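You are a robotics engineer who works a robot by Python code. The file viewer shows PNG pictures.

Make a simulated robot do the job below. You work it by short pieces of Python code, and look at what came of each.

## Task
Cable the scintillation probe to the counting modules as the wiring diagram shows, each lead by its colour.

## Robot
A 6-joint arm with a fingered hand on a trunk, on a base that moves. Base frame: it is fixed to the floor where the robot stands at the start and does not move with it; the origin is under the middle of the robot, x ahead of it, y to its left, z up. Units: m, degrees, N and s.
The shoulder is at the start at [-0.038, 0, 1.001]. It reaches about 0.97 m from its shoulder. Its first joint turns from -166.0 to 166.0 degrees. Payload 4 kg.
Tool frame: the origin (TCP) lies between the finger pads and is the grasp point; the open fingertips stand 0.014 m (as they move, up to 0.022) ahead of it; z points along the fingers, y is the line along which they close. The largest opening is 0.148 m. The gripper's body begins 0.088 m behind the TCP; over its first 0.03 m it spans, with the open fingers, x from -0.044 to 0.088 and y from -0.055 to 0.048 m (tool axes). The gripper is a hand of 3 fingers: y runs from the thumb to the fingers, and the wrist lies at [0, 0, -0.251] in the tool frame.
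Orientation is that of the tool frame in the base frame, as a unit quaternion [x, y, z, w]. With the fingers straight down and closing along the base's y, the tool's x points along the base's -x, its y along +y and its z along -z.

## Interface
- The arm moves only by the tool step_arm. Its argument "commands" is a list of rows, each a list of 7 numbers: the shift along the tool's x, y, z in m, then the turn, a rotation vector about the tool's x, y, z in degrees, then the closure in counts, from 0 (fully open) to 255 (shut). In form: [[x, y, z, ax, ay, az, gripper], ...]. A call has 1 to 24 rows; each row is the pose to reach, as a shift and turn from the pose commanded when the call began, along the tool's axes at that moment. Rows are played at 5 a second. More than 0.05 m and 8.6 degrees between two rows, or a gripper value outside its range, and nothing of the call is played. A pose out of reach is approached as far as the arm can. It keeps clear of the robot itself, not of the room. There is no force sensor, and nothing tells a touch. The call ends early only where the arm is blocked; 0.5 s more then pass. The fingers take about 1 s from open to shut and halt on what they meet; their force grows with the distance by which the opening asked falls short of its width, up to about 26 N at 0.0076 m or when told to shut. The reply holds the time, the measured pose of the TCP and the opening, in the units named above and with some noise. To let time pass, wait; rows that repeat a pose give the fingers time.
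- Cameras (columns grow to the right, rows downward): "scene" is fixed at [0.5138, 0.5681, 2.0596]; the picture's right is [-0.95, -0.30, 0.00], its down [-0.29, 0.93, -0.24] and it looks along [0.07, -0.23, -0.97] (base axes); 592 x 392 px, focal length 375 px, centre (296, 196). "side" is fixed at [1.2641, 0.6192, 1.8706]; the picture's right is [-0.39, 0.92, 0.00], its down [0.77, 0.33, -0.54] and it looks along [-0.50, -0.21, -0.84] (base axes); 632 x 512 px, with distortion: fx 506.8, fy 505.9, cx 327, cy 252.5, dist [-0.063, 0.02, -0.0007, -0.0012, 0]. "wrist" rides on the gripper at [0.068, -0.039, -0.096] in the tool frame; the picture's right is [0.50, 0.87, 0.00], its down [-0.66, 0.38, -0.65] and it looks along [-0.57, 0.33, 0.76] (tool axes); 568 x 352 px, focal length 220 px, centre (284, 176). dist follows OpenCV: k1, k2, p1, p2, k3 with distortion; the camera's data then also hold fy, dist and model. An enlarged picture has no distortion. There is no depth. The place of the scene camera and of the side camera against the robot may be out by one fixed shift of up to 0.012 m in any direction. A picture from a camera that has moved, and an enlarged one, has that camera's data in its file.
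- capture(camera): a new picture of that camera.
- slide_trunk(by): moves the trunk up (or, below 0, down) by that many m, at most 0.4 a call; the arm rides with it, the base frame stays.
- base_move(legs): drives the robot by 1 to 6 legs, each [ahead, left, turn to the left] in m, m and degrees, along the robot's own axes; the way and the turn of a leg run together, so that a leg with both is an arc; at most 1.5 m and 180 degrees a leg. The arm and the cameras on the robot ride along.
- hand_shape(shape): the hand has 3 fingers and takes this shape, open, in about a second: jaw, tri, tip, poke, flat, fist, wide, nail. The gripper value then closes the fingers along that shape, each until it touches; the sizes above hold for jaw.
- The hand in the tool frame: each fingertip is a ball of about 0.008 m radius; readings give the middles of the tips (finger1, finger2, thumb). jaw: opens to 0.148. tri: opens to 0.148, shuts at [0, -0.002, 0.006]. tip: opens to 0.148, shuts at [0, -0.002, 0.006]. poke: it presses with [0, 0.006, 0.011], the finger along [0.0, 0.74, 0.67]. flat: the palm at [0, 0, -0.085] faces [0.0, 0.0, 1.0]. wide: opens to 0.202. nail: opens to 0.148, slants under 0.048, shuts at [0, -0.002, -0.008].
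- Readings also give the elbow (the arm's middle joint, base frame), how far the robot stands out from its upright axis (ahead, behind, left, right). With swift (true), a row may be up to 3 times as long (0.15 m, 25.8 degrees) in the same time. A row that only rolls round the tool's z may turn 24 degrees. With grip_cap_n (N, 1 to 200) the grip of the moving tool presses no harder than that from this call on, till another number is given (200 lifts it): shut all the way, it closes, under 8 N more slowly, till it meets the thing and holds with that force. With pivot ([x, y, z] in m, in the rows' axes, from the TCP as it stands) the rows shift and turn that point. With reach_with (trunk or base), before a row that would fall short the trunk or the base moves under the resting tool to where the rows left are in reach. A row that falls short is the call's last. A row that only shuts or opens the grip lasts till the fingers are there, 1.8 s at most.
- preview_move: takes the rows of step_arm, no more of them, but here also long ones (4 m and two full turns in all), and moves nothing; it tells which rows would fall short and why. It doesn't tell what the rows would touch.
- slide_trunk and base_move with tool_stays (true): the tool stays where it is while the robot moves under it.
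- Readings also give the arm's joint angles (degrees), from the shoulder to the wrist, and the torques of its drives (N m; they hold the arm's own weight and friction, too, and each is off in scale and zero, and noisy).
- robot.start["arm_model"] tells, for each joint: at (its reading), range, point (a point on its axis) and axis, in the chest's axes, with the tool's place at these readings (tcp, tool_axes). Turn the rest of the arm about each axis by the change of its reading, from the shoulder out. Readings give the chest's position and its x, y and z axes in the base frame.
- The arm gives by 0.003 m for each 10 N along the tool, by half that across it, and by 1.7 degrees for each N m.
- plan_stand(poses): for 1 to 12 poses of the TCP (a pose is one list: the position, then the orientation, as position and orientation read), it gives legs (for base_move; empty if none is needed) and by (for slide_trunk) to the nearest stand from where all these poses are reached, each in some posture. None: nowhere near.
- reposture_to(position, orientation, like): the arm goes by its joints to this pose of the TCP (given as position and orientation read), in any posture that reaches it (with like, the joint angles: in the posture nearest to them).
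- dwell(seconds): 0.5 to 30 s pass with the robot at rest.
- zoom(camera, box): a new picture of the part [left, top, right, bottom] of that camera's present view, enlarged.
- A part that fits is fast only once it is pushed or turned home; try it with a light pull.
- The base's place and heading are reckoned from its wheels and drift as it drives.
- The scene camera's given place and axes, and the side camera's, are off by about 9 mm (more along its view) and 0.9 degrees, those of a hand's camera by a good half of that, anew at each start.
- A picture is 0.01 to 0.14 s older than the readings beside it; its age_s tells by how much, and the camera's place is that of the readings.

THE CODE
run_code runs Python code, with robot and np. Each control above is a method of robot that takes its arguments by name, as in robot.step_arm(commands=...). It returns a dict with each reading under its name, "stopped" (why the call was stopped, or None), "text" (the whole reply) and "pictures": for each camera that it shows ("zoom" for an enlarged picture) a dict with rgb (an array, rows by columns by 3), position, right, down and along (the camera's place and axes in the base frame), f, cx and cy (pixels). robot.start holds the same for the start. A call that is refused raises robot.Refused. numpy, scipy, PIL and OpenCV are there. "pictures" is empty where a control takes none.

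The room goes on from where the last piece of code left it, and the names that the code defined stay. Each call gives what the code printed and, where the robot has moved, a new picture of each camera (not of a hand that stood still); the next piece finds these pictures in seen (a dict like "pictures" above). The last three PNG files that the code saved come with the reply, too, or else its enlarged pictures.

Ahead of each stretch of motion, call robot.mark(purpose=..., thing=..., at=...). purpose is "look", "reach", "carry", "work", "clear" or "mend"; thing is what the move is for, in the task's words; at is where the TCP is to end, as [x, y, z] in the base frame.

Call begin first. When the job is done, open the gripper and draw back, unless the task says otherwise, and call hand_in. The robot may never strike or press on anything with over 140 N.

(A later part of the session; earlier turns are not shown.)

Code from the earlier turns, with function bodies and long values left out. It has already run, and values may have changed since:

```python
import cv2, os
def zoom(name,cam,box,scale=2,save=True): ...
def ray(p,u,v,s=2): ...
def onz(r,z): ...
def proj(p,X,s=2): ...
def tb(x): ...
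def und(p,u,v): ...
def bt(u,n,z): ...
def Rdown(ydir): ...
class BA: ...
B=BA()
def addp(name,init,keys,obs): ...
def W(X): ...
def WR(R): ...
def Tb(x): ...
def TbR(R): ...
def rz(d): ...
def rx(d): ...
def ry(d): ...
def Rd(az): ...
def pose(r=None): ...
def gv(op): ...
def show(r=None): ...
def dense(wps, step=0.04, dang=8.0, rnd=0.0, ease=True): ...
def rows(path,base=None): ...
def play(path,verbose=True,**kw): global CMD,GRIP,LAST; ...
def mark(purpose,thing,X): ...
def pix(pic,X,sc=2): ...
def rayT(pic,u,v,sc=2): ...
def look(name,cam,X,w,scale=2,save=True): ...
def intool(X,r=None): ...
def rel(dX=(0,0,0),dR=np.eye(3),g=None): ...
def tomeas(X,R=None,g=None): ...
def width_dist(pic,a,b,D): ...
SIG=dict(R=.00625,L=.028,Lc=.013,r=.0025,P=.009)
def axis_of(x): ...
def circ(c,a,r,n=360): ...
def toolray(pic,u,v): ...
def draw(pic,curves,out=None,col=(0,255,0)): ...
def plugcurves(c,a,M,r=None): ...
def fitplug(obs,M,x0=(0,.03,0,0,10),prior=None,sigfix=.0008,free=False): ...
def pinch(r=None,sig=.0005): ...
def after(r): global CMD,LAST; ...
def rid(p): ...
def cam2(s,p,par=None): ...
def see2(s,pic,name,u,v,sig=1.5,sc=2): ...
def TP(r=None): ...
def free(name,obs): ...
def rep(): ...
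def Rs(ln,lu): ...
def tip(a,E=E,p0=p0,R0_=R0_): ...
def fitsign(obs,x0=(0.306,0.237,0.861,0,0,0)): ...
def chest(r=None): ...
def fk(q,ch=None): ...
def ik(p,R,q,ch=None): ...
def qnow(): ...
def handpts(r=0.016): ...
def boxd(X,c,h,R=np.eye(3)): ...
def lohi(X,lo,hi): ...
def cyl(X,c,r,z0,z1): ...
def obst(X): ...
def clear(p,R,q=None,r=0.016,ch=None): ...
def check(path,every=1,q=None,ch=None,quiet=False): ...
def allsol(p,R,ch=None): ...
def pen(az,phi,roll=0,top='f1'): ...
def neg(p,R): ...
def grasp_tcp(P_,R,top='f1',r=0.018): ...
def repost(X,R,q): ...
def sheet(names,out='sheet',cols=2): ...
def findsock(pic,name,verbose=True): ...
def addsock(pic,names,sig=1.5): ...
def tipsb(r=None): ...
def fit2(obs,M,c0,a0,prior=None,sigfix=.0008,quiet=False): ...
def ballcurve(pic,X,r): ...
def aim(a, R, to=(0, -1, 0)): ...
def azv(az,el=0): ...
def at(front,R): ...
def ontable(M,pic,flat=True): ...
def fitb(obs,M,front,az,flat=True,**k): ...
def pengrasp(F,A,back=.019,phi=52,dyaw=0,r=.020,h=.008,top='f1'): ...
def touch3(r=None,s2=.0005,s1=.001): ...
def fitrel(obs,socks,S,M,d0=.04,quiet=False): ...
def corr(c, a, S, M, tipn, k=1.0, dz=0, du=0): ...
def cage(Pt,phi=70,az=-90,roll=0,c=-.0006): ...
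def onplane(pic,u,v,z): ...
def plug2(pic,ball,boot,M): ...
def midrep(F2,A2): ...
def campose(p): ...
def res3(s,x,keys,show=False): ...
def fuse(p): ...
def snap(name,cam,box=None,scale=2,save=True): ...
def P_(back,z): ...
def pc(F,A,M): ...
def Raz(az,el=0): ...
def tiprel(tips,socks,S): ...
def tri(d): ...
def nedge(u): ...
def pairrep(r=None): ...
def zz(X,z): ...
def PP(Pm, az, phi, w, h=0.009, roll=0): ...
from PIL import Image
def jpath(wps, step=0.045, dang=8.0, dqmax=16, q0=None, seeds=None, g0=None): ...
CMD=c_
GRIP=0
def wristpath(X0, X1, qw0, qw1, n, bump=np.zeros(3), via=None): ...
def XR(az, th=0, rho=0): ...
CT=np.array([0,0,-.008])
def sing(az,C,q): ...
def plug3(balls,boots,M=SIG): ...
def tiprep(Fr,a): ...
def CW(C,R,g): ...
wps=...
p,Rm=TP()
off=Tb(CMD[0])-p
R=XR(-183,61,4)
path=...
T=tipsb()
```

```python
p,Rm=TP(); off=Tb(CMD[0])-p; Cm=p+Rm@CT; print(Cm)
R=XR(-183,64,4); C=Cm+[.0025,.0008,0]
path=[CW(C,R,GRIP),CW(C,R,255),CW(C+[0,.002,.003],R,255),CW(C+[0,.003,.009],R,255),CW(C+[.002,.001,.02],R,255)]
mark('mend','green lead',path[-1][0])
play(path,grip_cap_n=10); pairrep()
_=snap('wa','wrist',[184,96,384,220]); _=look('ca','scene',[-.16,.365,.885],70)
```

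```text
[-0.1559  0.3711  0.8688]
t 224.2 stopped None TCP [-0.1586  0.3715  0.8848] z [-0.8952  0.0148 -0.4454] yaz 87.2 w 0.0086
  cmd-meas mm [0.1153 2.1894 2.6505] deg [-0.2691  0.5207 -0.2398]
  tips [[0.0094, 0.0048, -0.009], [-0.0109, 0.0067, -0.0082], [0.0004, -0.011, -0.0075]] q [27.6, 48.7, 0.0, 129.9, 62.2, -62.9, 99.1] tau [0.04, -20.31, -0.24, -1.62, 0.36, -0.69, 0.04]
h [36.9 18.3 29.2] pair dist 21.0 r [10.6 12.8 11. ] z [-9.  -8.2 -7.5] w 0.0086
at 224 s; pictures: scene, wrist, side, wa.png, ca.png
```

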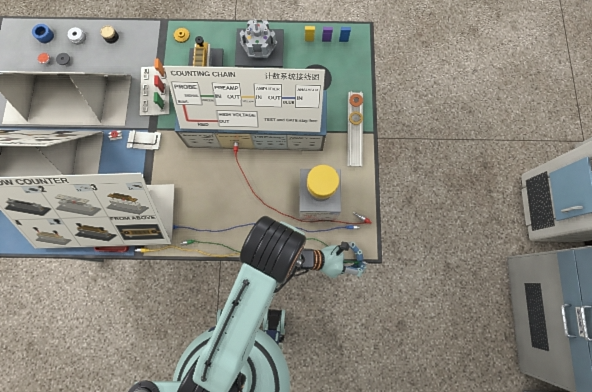

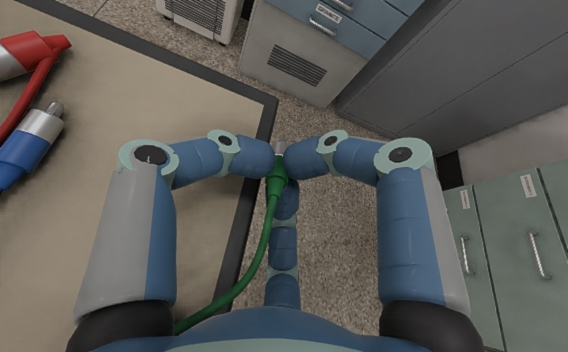

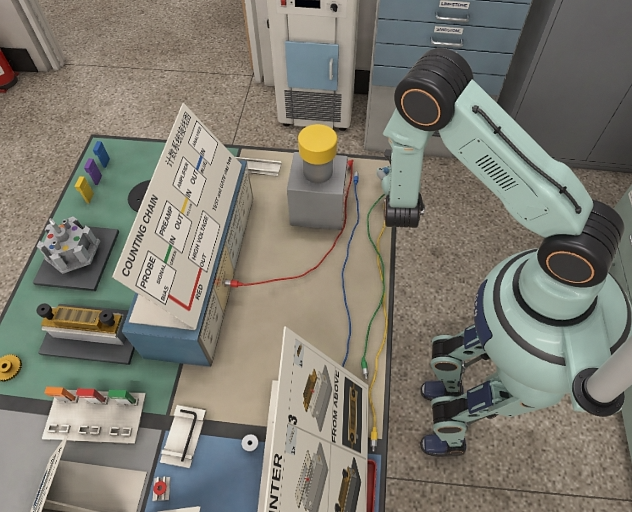

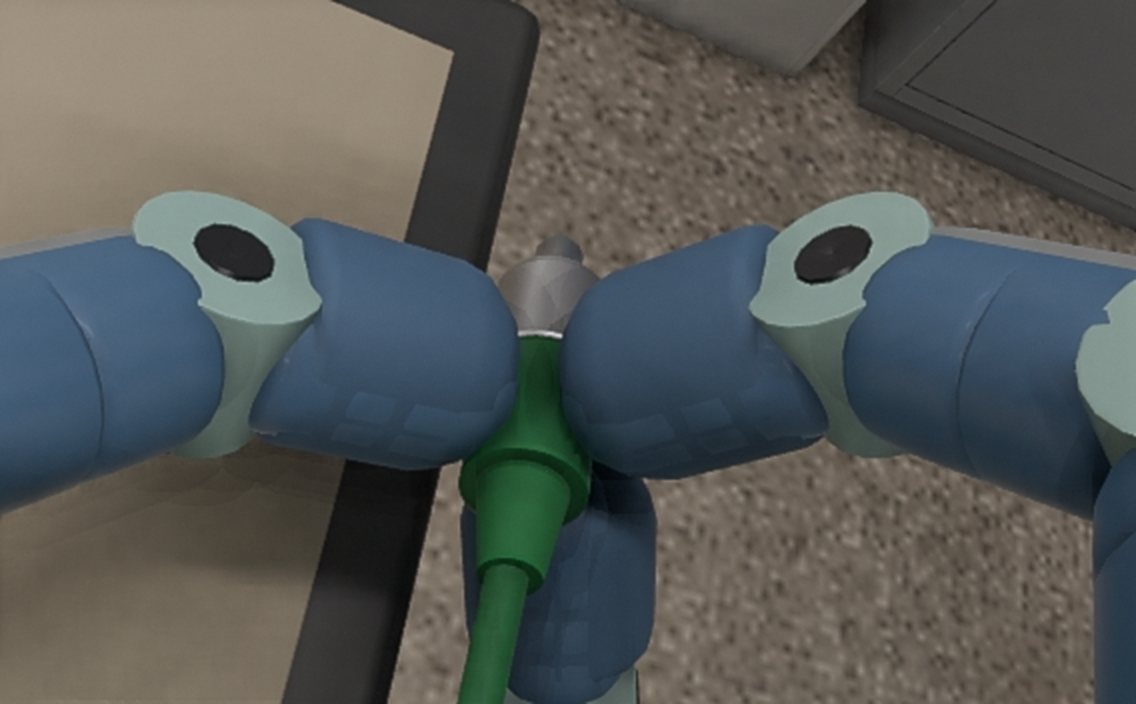

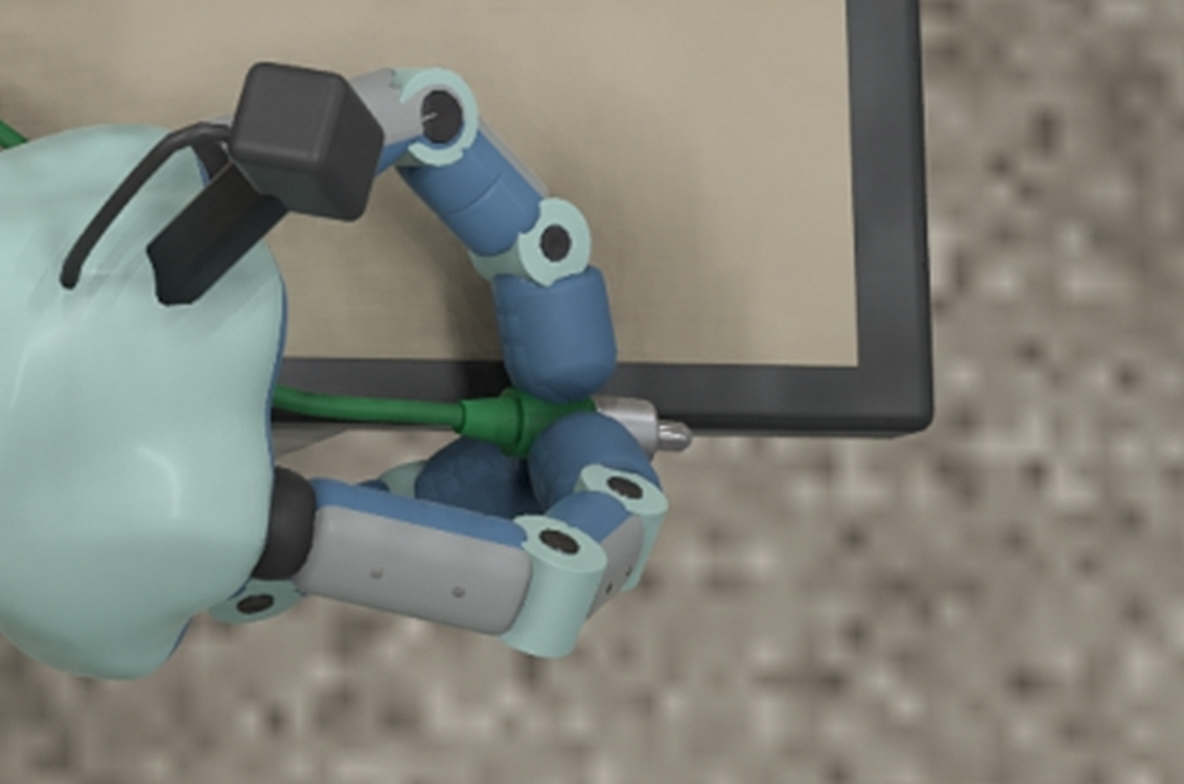

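```python
p,Rm=TP()
F3,A3=plug3({'wa':(559,256),'ca':(678,436)},{'wa':(510,578),'ca':(462,417)})
obs=[('wa','rear',461,480),('wa','rear',590,492),('wa','rear',525,447),('wa','col',540,335),('wa','front',552,256),('wa','front',510,268),('wa','tip',560,235),('wa','body',499,285),
     ('ca','body',625,399),('ca','tip',692,436),('ca','front',657,425),('ca','rear',521,420),('ca','pin',670,421),('ca','pin',670,450)]
PC,PA=fit2(obs,SIG,Rm.T@(F3-p),Rm.T@A3,touch3()); print(np.degrees(np.arccos(PA[2])))
tiprep(p+Rm@PC,Rm@PA)
```

```text
front [-0.1707  0.3718  0.88  ] az 177.8 el -15.3 len 43.0 err [np.float64(0.2), np.float64(0.2)] [np.float64(0.1), np.float64(0.1)] | tool [ 1.7 -0.9 13. ] [0.194 0.007 0.981] off z 11
   f1 along -20.0 dist 13.2 angle 120
   f2 along -23.2 dist 11.3 angle -130
   th along -20.4 dist 10.3 angle 19
tool: front [ 1.4 -0.6 12.9] axis [0.188 0.006 0.982] | bench front [-0.1705  0.3721  0.8797] tip [-0.179   0.3724  0.8773] az 177.9 el -15.7
 res [ 0.  -0.4  1.9 -0.6 -1.3 -0.3  0.9  0.2 -0.8  1.5 -1.2 -0.4  0.7 -0.   0.4 -0.   0.7  0.4  2.4]
   f1 along -20.0 dist 13.2 height 11.2
   f2 along -23.0 dist 11.0 height -8.2
   th along -20.3 dist 10.7 height 3.4
10.839367409153708
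   f1 along -20.0 dist 13.2 angle 118
   f2 along -23.0 dist 11.0 angle -129
   th along -20.3 dist 10.7 angle 19
at 224 s; pictures: none, as the robot has not moved
```

```python
handpts_jaw=handpts
def handpts(r=0.012):
    S=[]; r=min(r,.082)
    for a,th_ in((30,0),(150,0),(270,1)):
        d=np.array([np.cos(np.radians(a)),np.sin(np.radians(a)),0]); z=np.array([0,0,1.])
        ch=[d*r-z*.008,d*(r+.0235)-z*.0105,d*(.054+.002*th_+.7*(r-.011))-z*.035,d*.036+z*-.088]
        S.append((ch[0],.008,'tip'))
        for k in range(3):
            for t in np.linspace(0,1,5)[1:]: S.append((ch[k]+(ch[k+1]-ch[k])*t,.009 if k==0 else .011,'f%d'%a))
    for a in range(0,360,30):
        for zz,rr in((-.102,.033),(-.12,.033),(-.136,.024)): S.append((np.array([rr*np.cos(np.radians(a)),rr*np.sin(np.radians(a)),zz]),.016,'palm'))
    S+=[(np.array([0,0,z]),rr,'wrist') for z,rr in((-.15,.035),(-.17,.036),(-.19,.04),(-.21,.04),(-.251,.056))]
    S+=[(np.array([.074,-.043,-.105]),.02,'cam'),(np.array([.055,-.032,-.112]),.012,'cam')]
    return np.array([s[0] for s in S]),np.array([s[1] for s in S]),[s[2] for s in S]
handpts_nail=handpts
_obst0=obst
def obst(X):
    o=_obst0(X); o['table']=lohi(X,[-.2255,-.52,.82],[1.14,.3705,.860]); return o
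S=B.X('pre in'); print(S)
RI=aim(PA,pen(-90,80)); print(RI[:,2]); XI=S+[0,SIG['P']+.008,0]-RI@PC
p,Rm=TP(); off=Tb(CMD[0])-p
wps=[([-.14,.355,.925],XR(-182,58,0),255),([-.02,.335,.955],XR(-175,58,-5),255),([.105,.29,.955],XR(-158,62,-12),255),([.148,.175,.935],pen(-122,70),255),(XI+[0.002,.035,.004],RI,255),(XI+[0,0,.001],RI,255)]
path=dense(wps,.04,7.5,rnd=1.0); q=check(path,2); print(clear(XI-[0,.0168,0],RI,q,.011))
```

```text
[0.1355 0.     0.9137]
[-0.0872 -0.9822 -0.1666]
0 [-0.151  0.366  0.904] [ 27.  44. 131.  65. -59.  94.] dq 5 
2 [-0.086  0.346  0.939] [ 17.  35. 135.  77. -55.  82.] dq 6 
4 [-0.01   0.33   0.954] [  5.  32. 137.  86. -58.  78.] dq 7 
6 [0.064 0.305 0.955] [ -9.  34. 137.  90. -62.  75.] dq 6 
8 [0.112 0.272 0.952] [-16.  37. 136.  85. -66.  73.] dq 5 
10 [0.124 0.239 0.946] [-15.  39. 138.  71. -70.  72.] dq 7 
12 [0.136 0.207 0.94 ] [-13.  42. 139.  56. -74.  70.] dq 8 
14 [0.146 0.169 0.934] [ -7.  44. 138.  38. -78.  65.] dq 10 
16 [0.142 0.115 0.926] [  3.  49. 132.  15. -83.  63.] dq 12 
18 [0.137 0.047 0.917] [ 10.  55. 120.  -5. -81.  61.] dq 8 
19 [0.136 0.03  0.916] [ 10.  55. 117.  -4. -78.  61.] dq 3 
rows 20 max dq 12 {'table': (13, 'f150', 0), 'bin': (25, 'f30', 19), 'diag': (48, 'f30', 19), 'probe': (29, 'f270', 4), 'sign': (101, 'wrist', 8)}
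{'table': (22, 'f270'), 'bin': (9, 'f30'), 'diag': (38, 'f30'), 'probe': (61, 'palm'), 'sign': (216, 'fore')}
at 224 s; pictures: none, as the robot has not moved
```

```python
mark('carry','green lead',XI-[0,.0168,0])
play(path); pairrep()
_=snap('wa','wrist',[214,96,374,195]); _=look('sa','side',S+[0,.02,0],90); _=look('ca','scene',S+[0,.02,0],70)
```

```text
t 228.6 stopped None TCP [0.1362 0.0276 0.9133] z [-0.0825 -0.9823 -0.168 ] yaz -179.3 w 0.0082
  cmd-meas mm [-0.6476  2.1332  2.6552] deg [-0.06  0.24 -0.23]
  tips [[0.0092, 0.004, -0.0088], [-0.0112, 0.006, -0.009], [0.0004, -0.011, -0.0075]] q [10.4, 55.7, 0.0, 116.1, -4.8, -77.8, 61.5] tau [0.09, -23.42, -0.43, -2.43, 0.09, -0.71, 0.16]
h [64.6 48.2 49.5] pair dist 20.6 r [10.  12.7 11. ] z [-8.8 -9.  -7.5] w 0.0082
at 229 s; pictures: scene, wrist, side, wa.png, sa.png, ca.png
```

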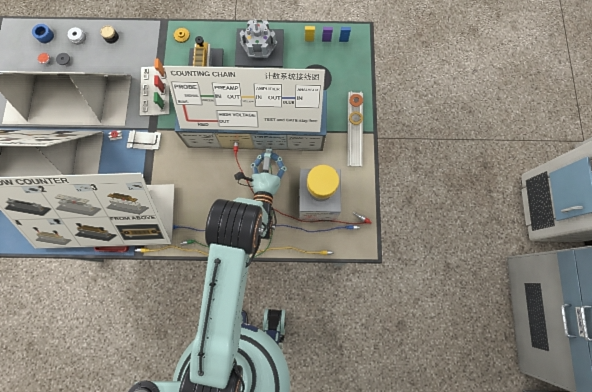

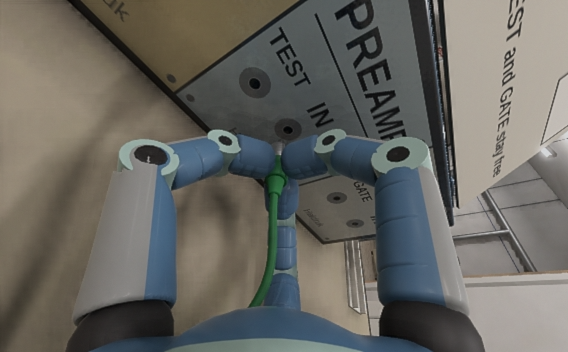

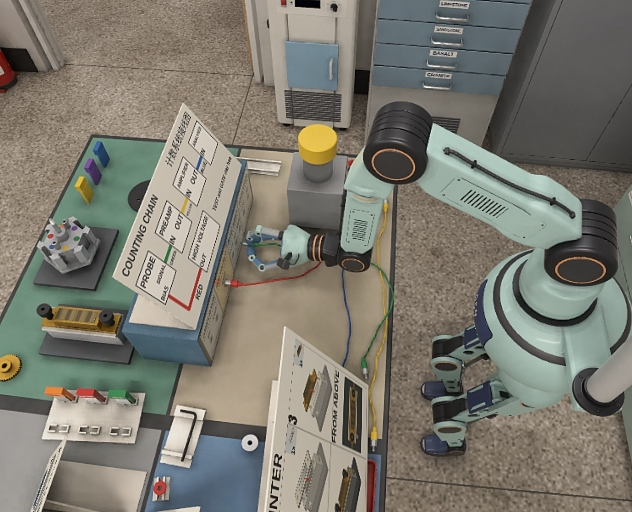

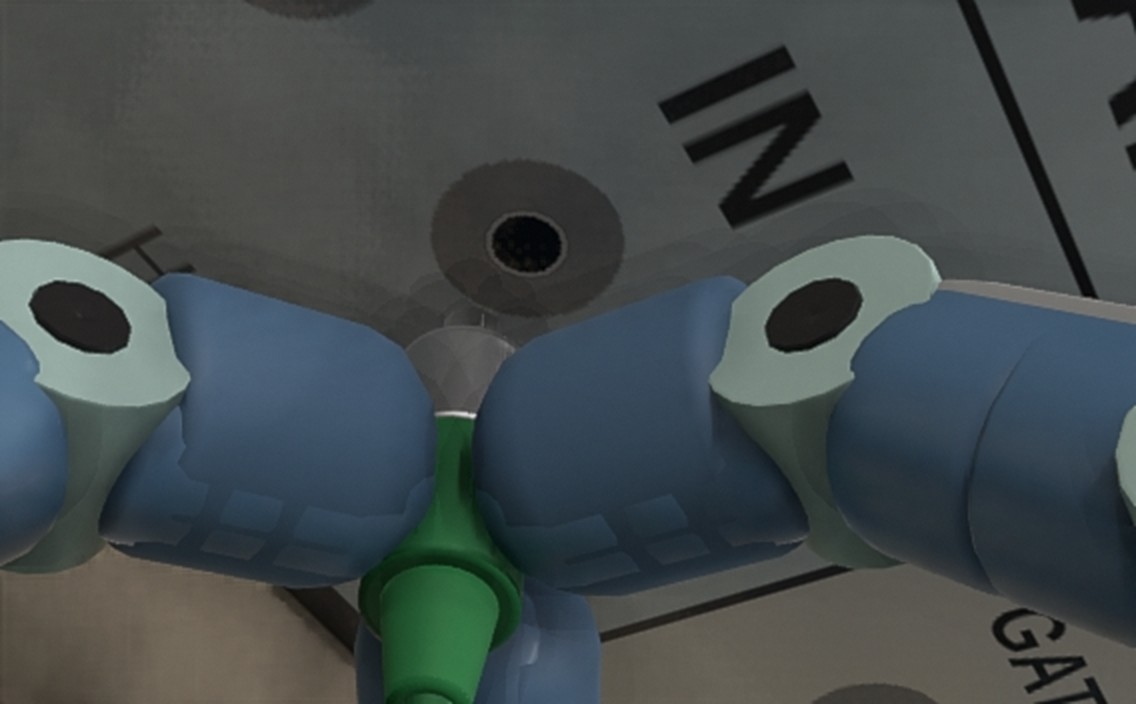

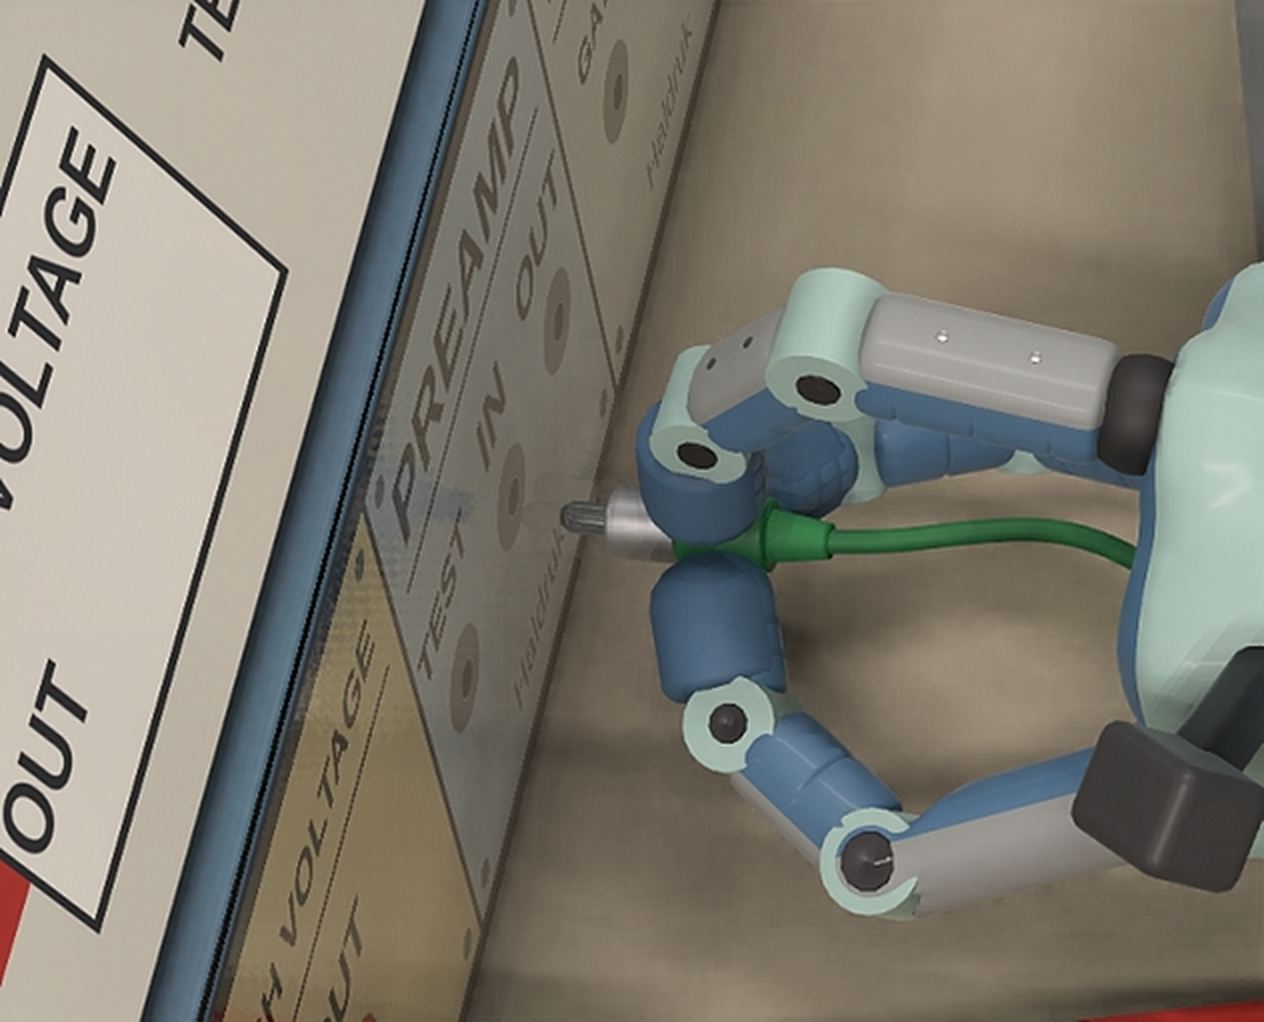

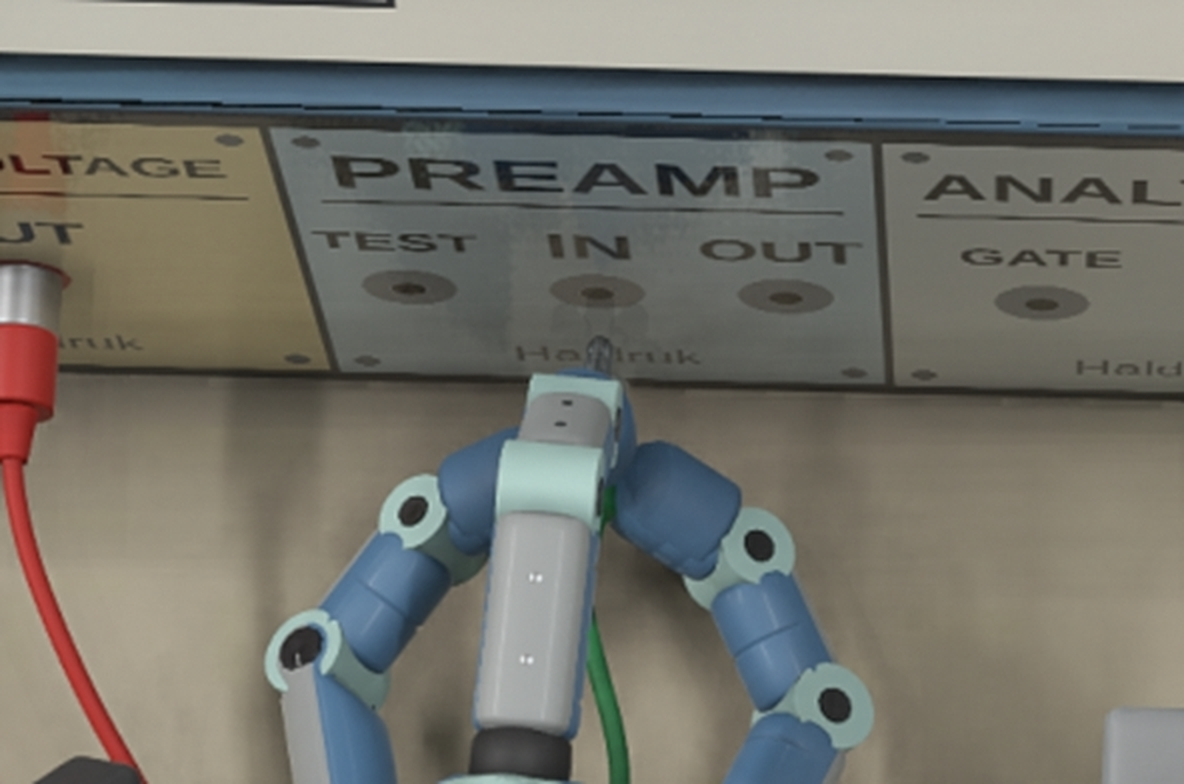

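```python
socks={'wa':(527,243),'sa':(512,496),'ca':(597,293)}
x=tiprel({'wa':(466,325),'sa':(575,517),'ca':(599,350)},socks,S)
obs=[('wa','ball',466,325),('wa','front',465,326),('wa','col',456,414),('wa','rear',360,600),('wa','rear',521,600),('wa','rear',440,548),
     ('sa','ball',575,517),('sa','boot',830,541),('sa','body',625,489),('sa','body',625,558),('ca','ball',599,350)]
out=fitrel(obs,socks,S,SIG,d0=.017); print(out)
p,Rm=TP(); print('pred',(p+Rm@PC-S)*1e3,Rm@PA)
```

```text
ball rel [-0.1  9.5 -5.2] sd [0.8 0.8 1.2]
rel front [-0.1 15.9 -4.8] tip [-0.3  7.1 -5.4] az -91.6 el -4.1 sd [0.2 0.2 0.2 0.5 0.4] offs {'wa': array([-0.3,  0.7, -1.1]), 'sa': array([ 0.6, -0.3, -0.3]), 'ca': array([-0. , -0.5,  0.2])}
 res [-3.2  2.2 -0.  -2.4 -0.5 -1.1  0.1  0.3  0.9 -0.6 -0.4 -0.9 -0.   0.6 -2.8 -1.6  0.5  0.2 -0. ]
 tool [-1.5 -1.7 13.3] [0.112 0.    0.994]
   f1 along -20.7 dist 14.3 height 14.1;   f2 along -23.2 dist 10.5 height -2.5;   th along -20.4 dist 10.2 height -0.9;
(array([-0.0001,  0.0159, -0.0048]), array([-0.0286, -0.9971, -0.0711]))
pred [ 0.3558 15.6976 -1.784 ] [ 0.004 -1.    -0.001]
at 229 s; pictures: none, as the robot has not moved
```

```python
def crop(pic,c,w,name=None,k=4):
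    im=np.array(Image.open(pic+'.png').convert('RGB')); x0,y0=int(c[0]-w//2),int(c[1]-w//2); a=im[y0:y0+w,x0:x0+w].astype(float)
    lo,hi=np.percentile(a,[1,97]); a=np.clip((a-lo)/(hi-lo),0,1)**.8*255; a=cv2.resize(a.astype(np.uint8),None,fx=k,fy=k,interpolation=cv2.INTER_CUBIC)
    for x in range((x0//20+1)*20,x0+w,20):
        cv2.line(a,(int((x-x0)*k),0),(int((x-x0)*k),10),(255,255,0),1); cv2.putText(a,str(x),(int((x-x0)*k)-14,24),0,.4,(255,255,0),1)
    for y in range((y0//20+1)*20,y0+w,20):
        cv2.line(a,(0,int((y-y0)*k)),(10,int((y-y0)*k)),(255,255,0),1); cv2.putText(a,str(y),(12,int((y-y0)*k)+4),0,.4,(255,255,0),1)
    return a
def crops(lst,w=160,k=3,name='crops'):
    Image.fromarray(np.hstack([crop(p_,c_,w,k=k) for p_,c_ in lst])).save(name+'.png')
crops([('wa',(490,300)),('sa',(550,510)),('ca',(598,320))])
tiprel({'sa':(575,517),'ca':(599,350)},socks,S)
```

```text
ball rel [-0.4  9.7 -5. ] sd [0.9 1.  2.1]
at 229 s; pictures: crops.png
```

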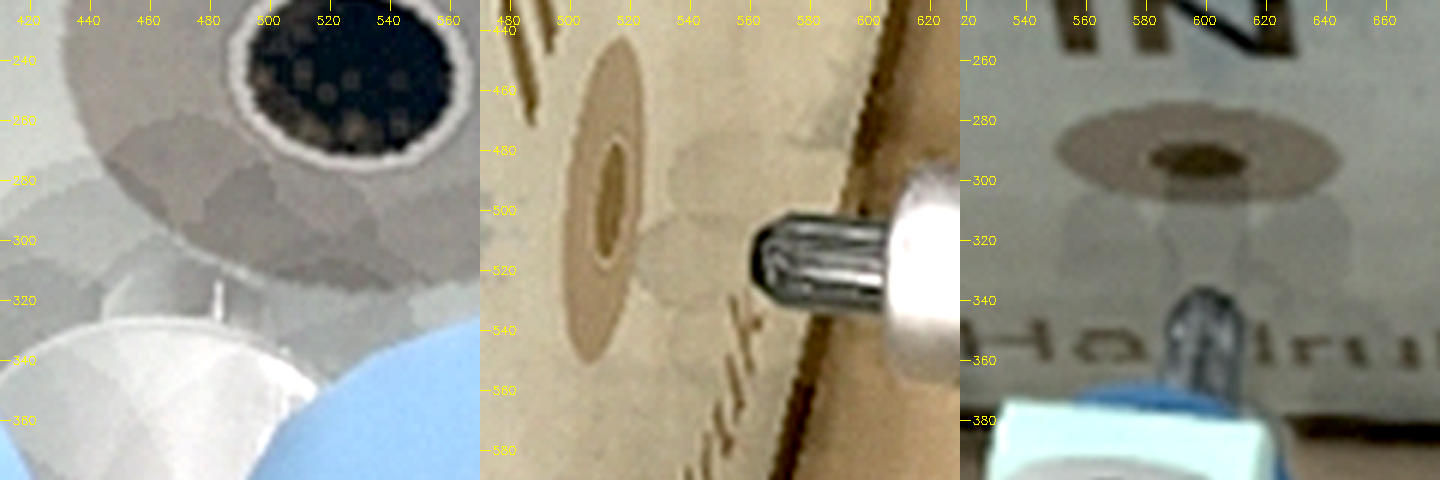

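```python
c_,a_=out
w=corr(c_,a_,S,SIG,.0025)
mark('carry','green lead',w[0]-[0,.0113,0])
p0=Tb(CMD[0])
play([(p0+(w[0]-p0)*[1,.3,.8],w[1],255),w]); pairrep()
_=snap('wa','wrist',[234,106,354,180]); _=look('sa','side',S+[0,.015,0],90); _=look('ca','scene',S+[0,.02,0],70)
crops([('wa',(530,280)),('sa',(560,510)),('ca',(598,320))],200,2.4)
```

```text
t 229.6 stopped None TCP [0.1354 0.0246 0.9181] z [-0.0593 -0.9933 -0.0997] yaz 179.8 w 0.0083
  cmd-meas mm [-0.2173  0.828   1.7583] deg [-0.1804  0.1954  0.0375]
  tips [[0.0092, 0.004, -0.0088], [-0.0112, 0.006, -0.009], [0.0004, -0.011, -0.0075]] q [11.1, 57.8, 0.0, 114.5, -6.9, -82.2, 62.0] tau [-0.25, -24.07, -0.3, -2.38, 0.14, -0.8, 0.11]
h [68.9 52.2 53.8] pair dist 20.6 r [10.  12.7 11. ] z [-8.8 -9.  -7.5] w 0.0083
at 230 s; pictures: scene, wrist, side, sa.png, ca.png, crops.png
```

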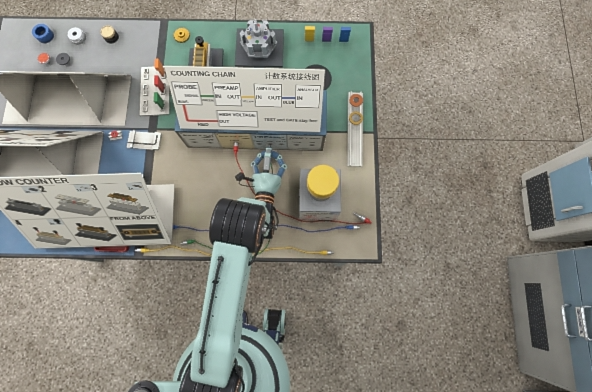

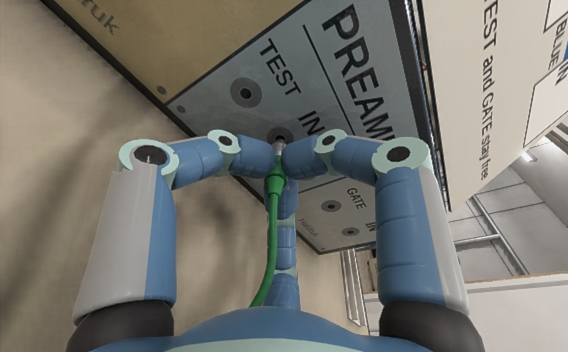

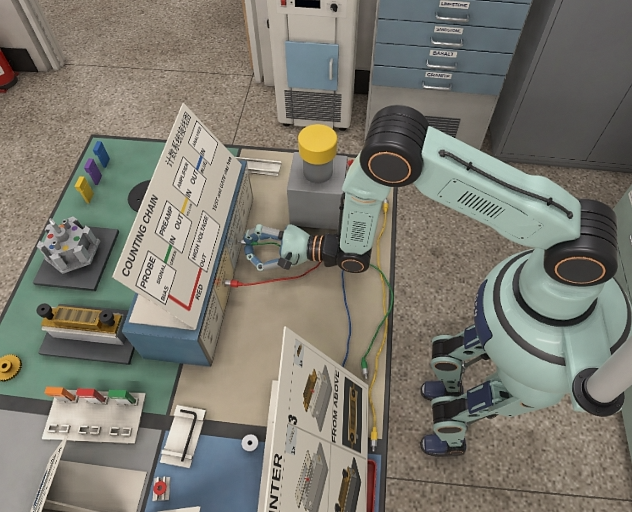

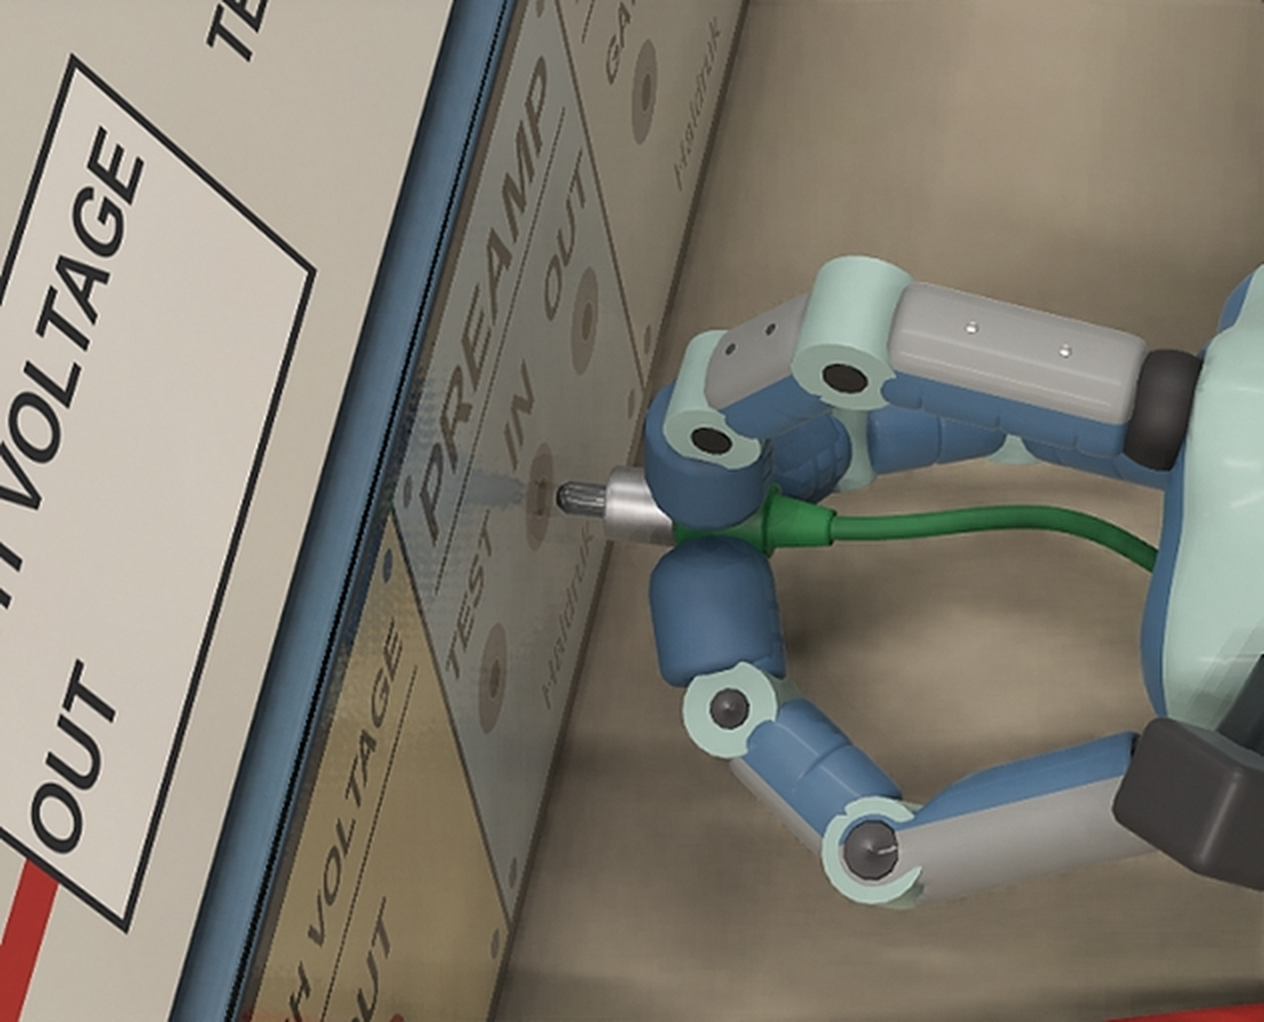

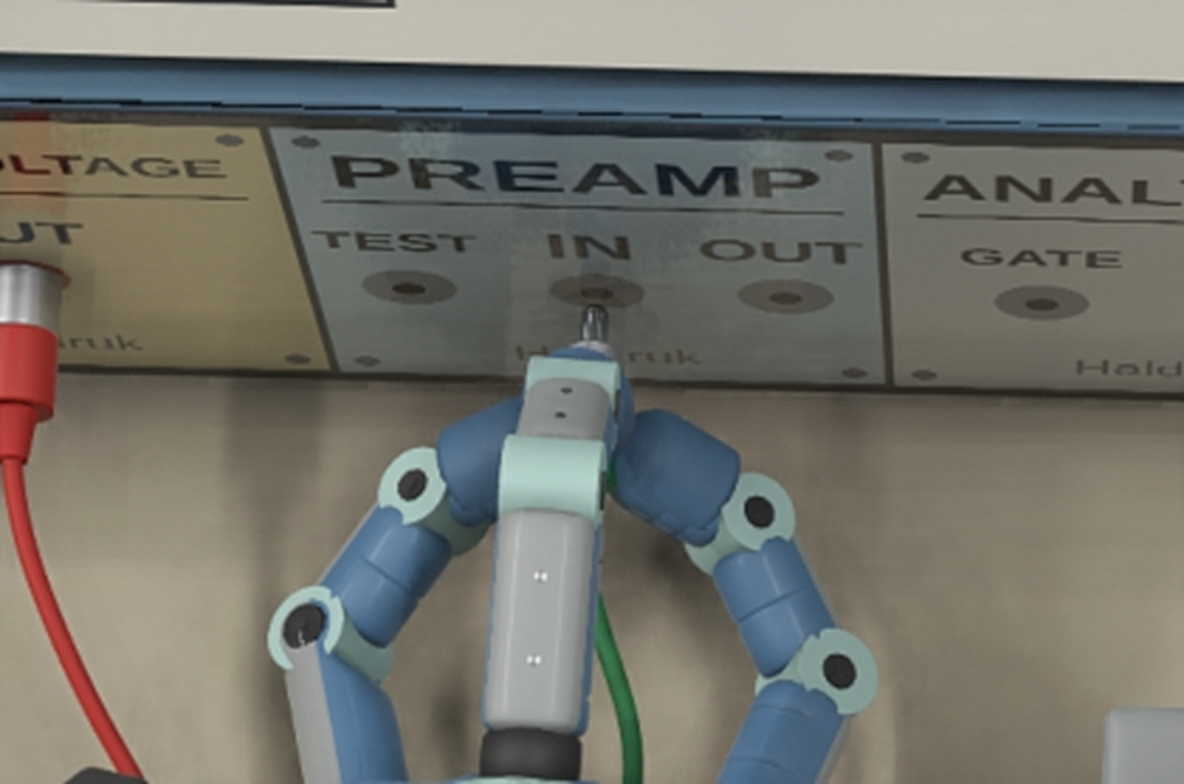

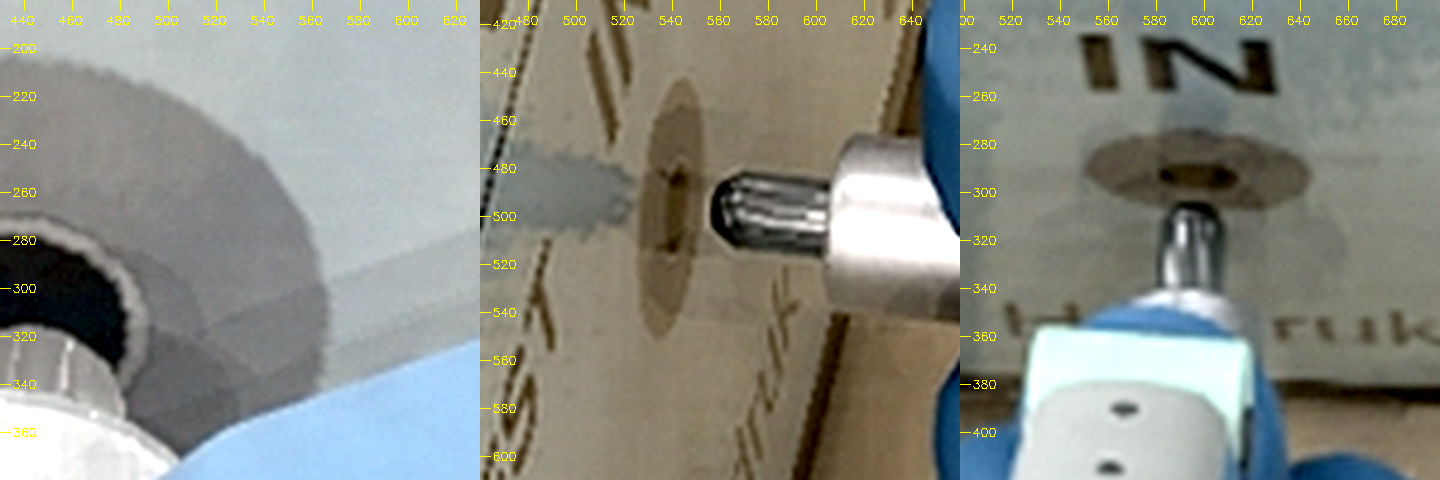

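```python
crops([('wa',(440,310))],280,2.5)
x=tiprel({'wa':(444,354),'sa':(572,498),'ca':(595,318)},{'wa':(438,313),'sa':(540,496),'ca':(597,293)},S)
```

```text
ball rel [0.2 5.5 0.9] sd [0.7 0.8 1.1]
at 230 s; pictures: crops.png
```

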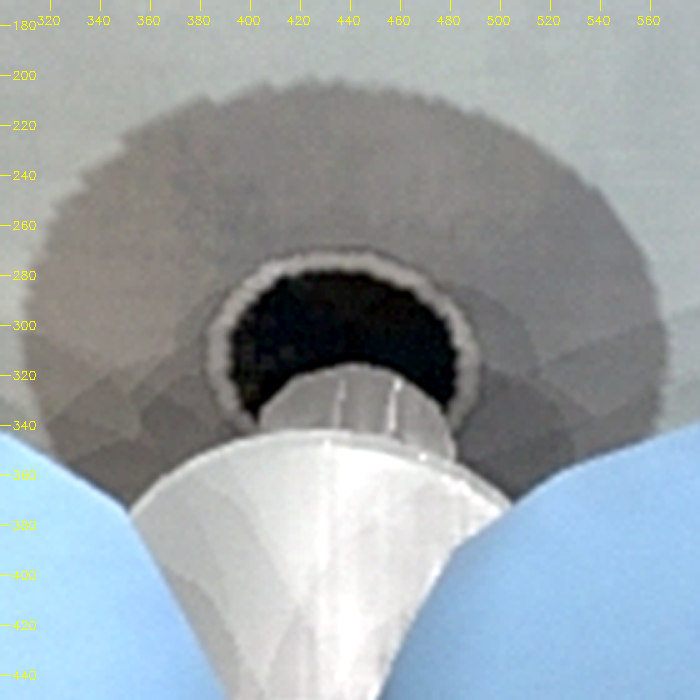

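```python
d=np.array([-.0002,0,-.0007])
mark('work','green lead',rel(d+[0,-.0148,0])[0])
play([rel(d+[0,-.002,0]),rel(d+[0,-.005,0]),rel(d+[0,-.0085,0]),rel(d+[0,-.012,0]),rel(d+[0,-.0148,0])]); pairrep()
_=snap('wa','wrist',[214,96,374,195]); _=look('sa','side',S+[0,.015,0],90); _=look('ca','scene',S+[0,.02,0],70)
```

```text
t 231.3 stopped None TCP [0.1362 0.0136 0.9168] z [-0.0578 -0.9931 -0.1021] yaz 180.0 w 0.0105
  cmd-meas mm [-1.158  -2.9474  2.3583] deg [-0.3173  0.2245 -0.0424]
  tips [[0.009, 0.0034, -0.0094], [-0.0112, 0.006, -0.009], [0.0, -0.0124, -0.0096]] q [10.9, 58.1, 0.0, 112.3, -6.7, -80.2, 62.2] tau [-0.3, -27.58, -0.35, -5.51, 0.36, -1.01, 0.13]
h [67.2 51.  51.7] pair dist 21.5 r [ 9.6 12.7 12.4] z [-9.4 -9.  -9.6] w 0.0105
at 231 s; pictures: scene, wrist, side, wa.png, sa.png, ca.png
```

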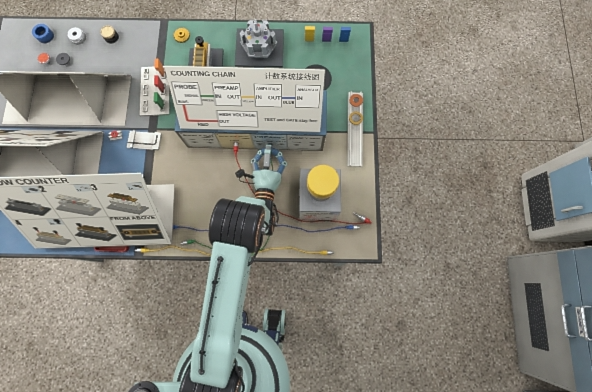

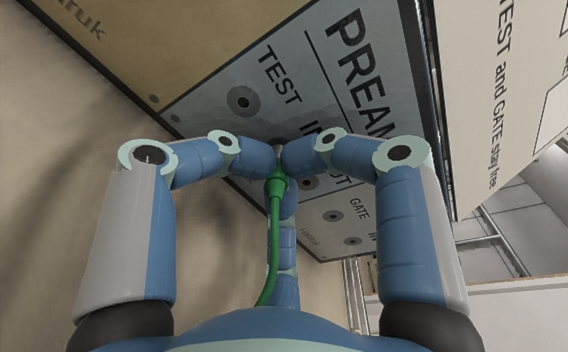

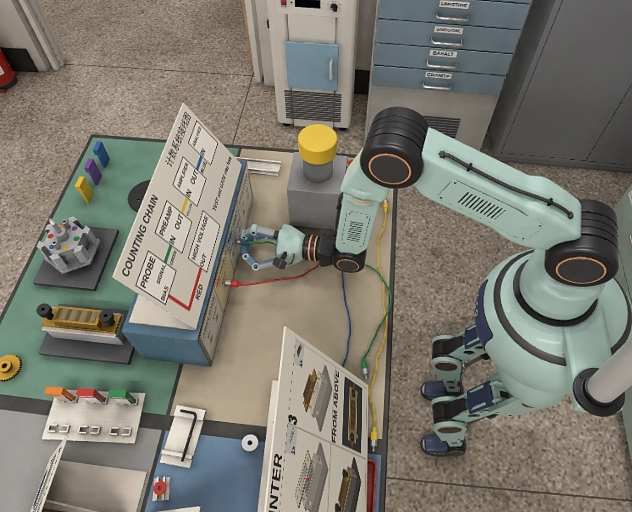

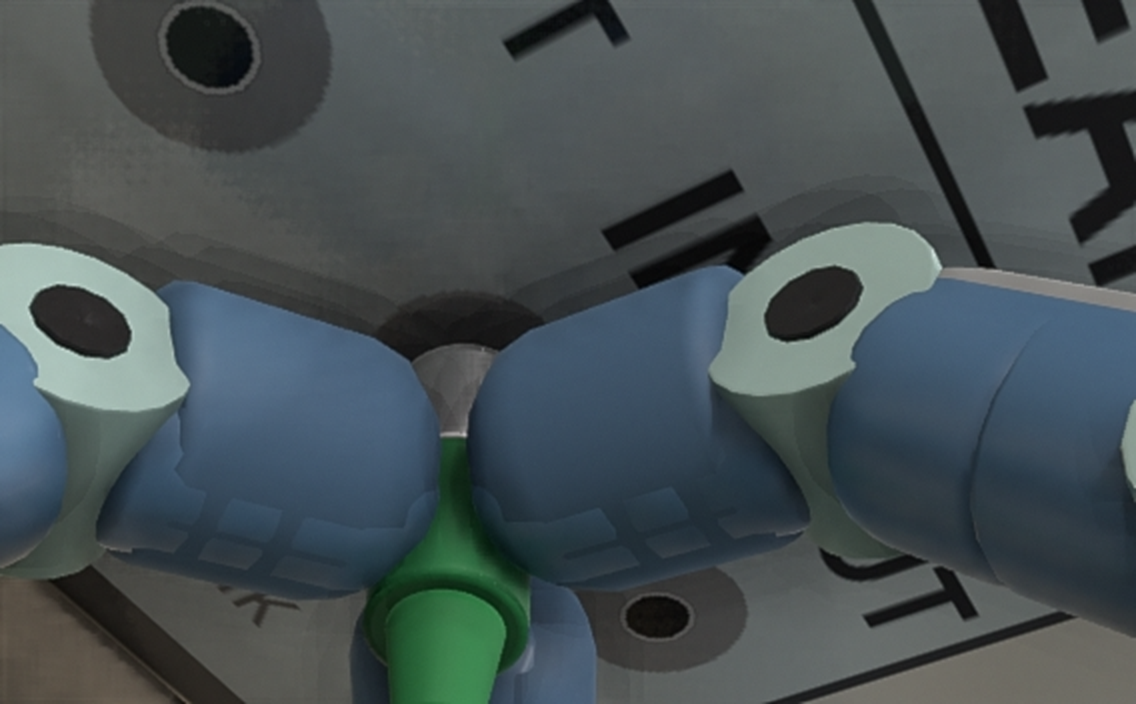

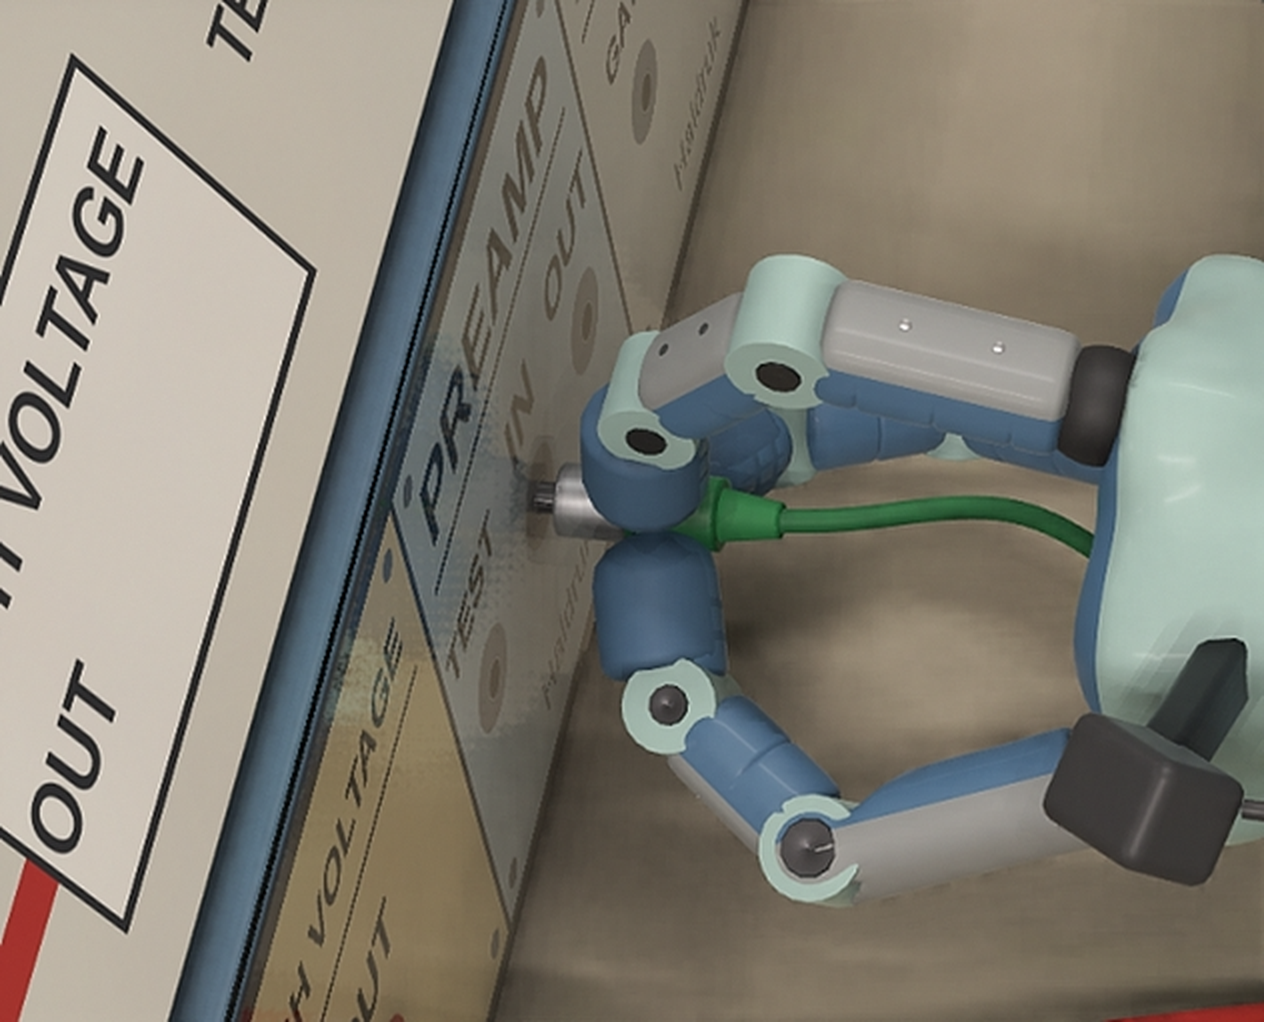

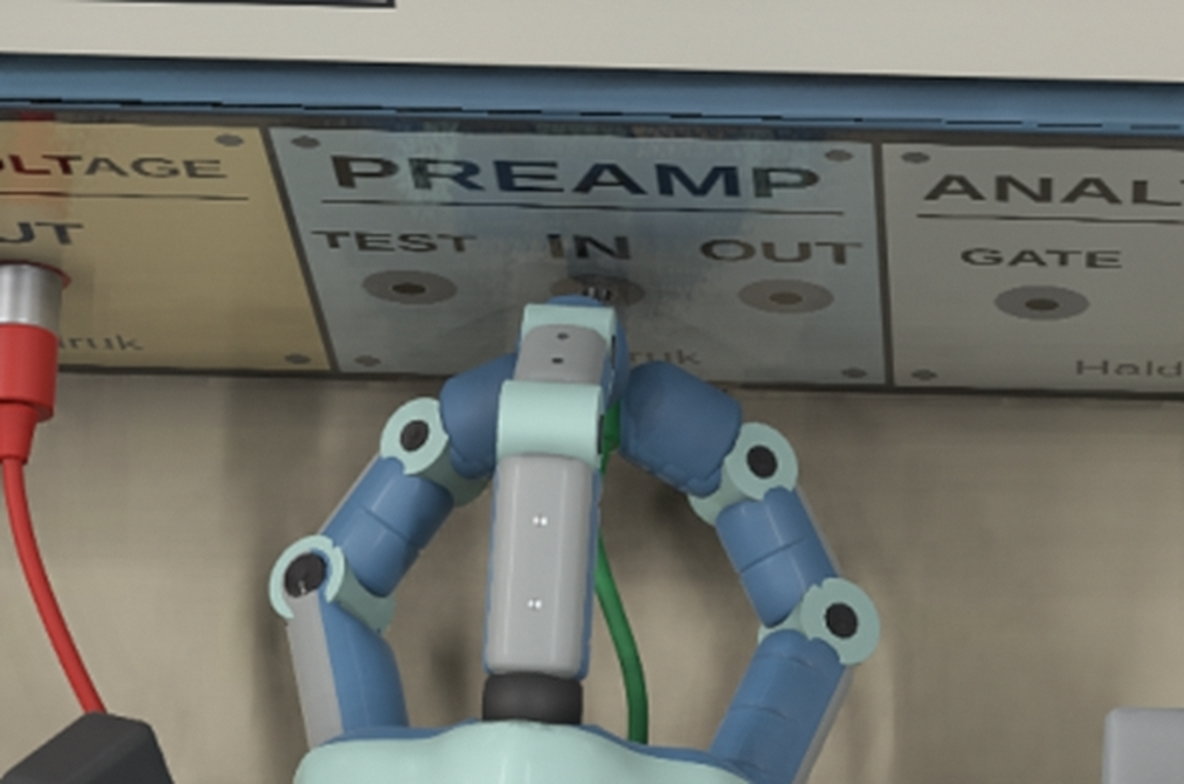

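```python
mark('work','green lead',rel([0,-.0065,0])[0])
play([rel([0,-.002,0]),rel([0,-.0045,0]),rel([0,-.0065,0])],grip_cap_n=18); pairrep()
_=snap('wa','wrist',[214,96,374,195]); _=look('sa','side',S+[0,.015,0],90)
```

```text
t 232.1 stopped None TCP [0.1369 0.0097 0.9175] z [-0.059  -0.993  -0.1026] yaz 179.9 w 0.0102
  cmd-meas mm [-1.9257 -5.5397  1.6583] deg [-0.3433  0.2969  0.0356]
  tips [[0.0083, 0.0044, -0.0102], [-0.0121, 0.0063, -0.0095], [0.0, -0.0124, -0.0096]] q [10.6, 58.2, 0.0, 111.5, -6.4, -79.5, 62.2] tau [-2.32, -30.85, -0.3, -7.12, -0.1, -1.49, 0.21]
h [67.9 51.1 52.4] pair dist 22.3 r [ 9.4 13.6 12.4] z [-10.2  -9.5  -9.6] w 0.0102
at 232 s; pictures: scene, wrist, side, wa.png, sa.png
```

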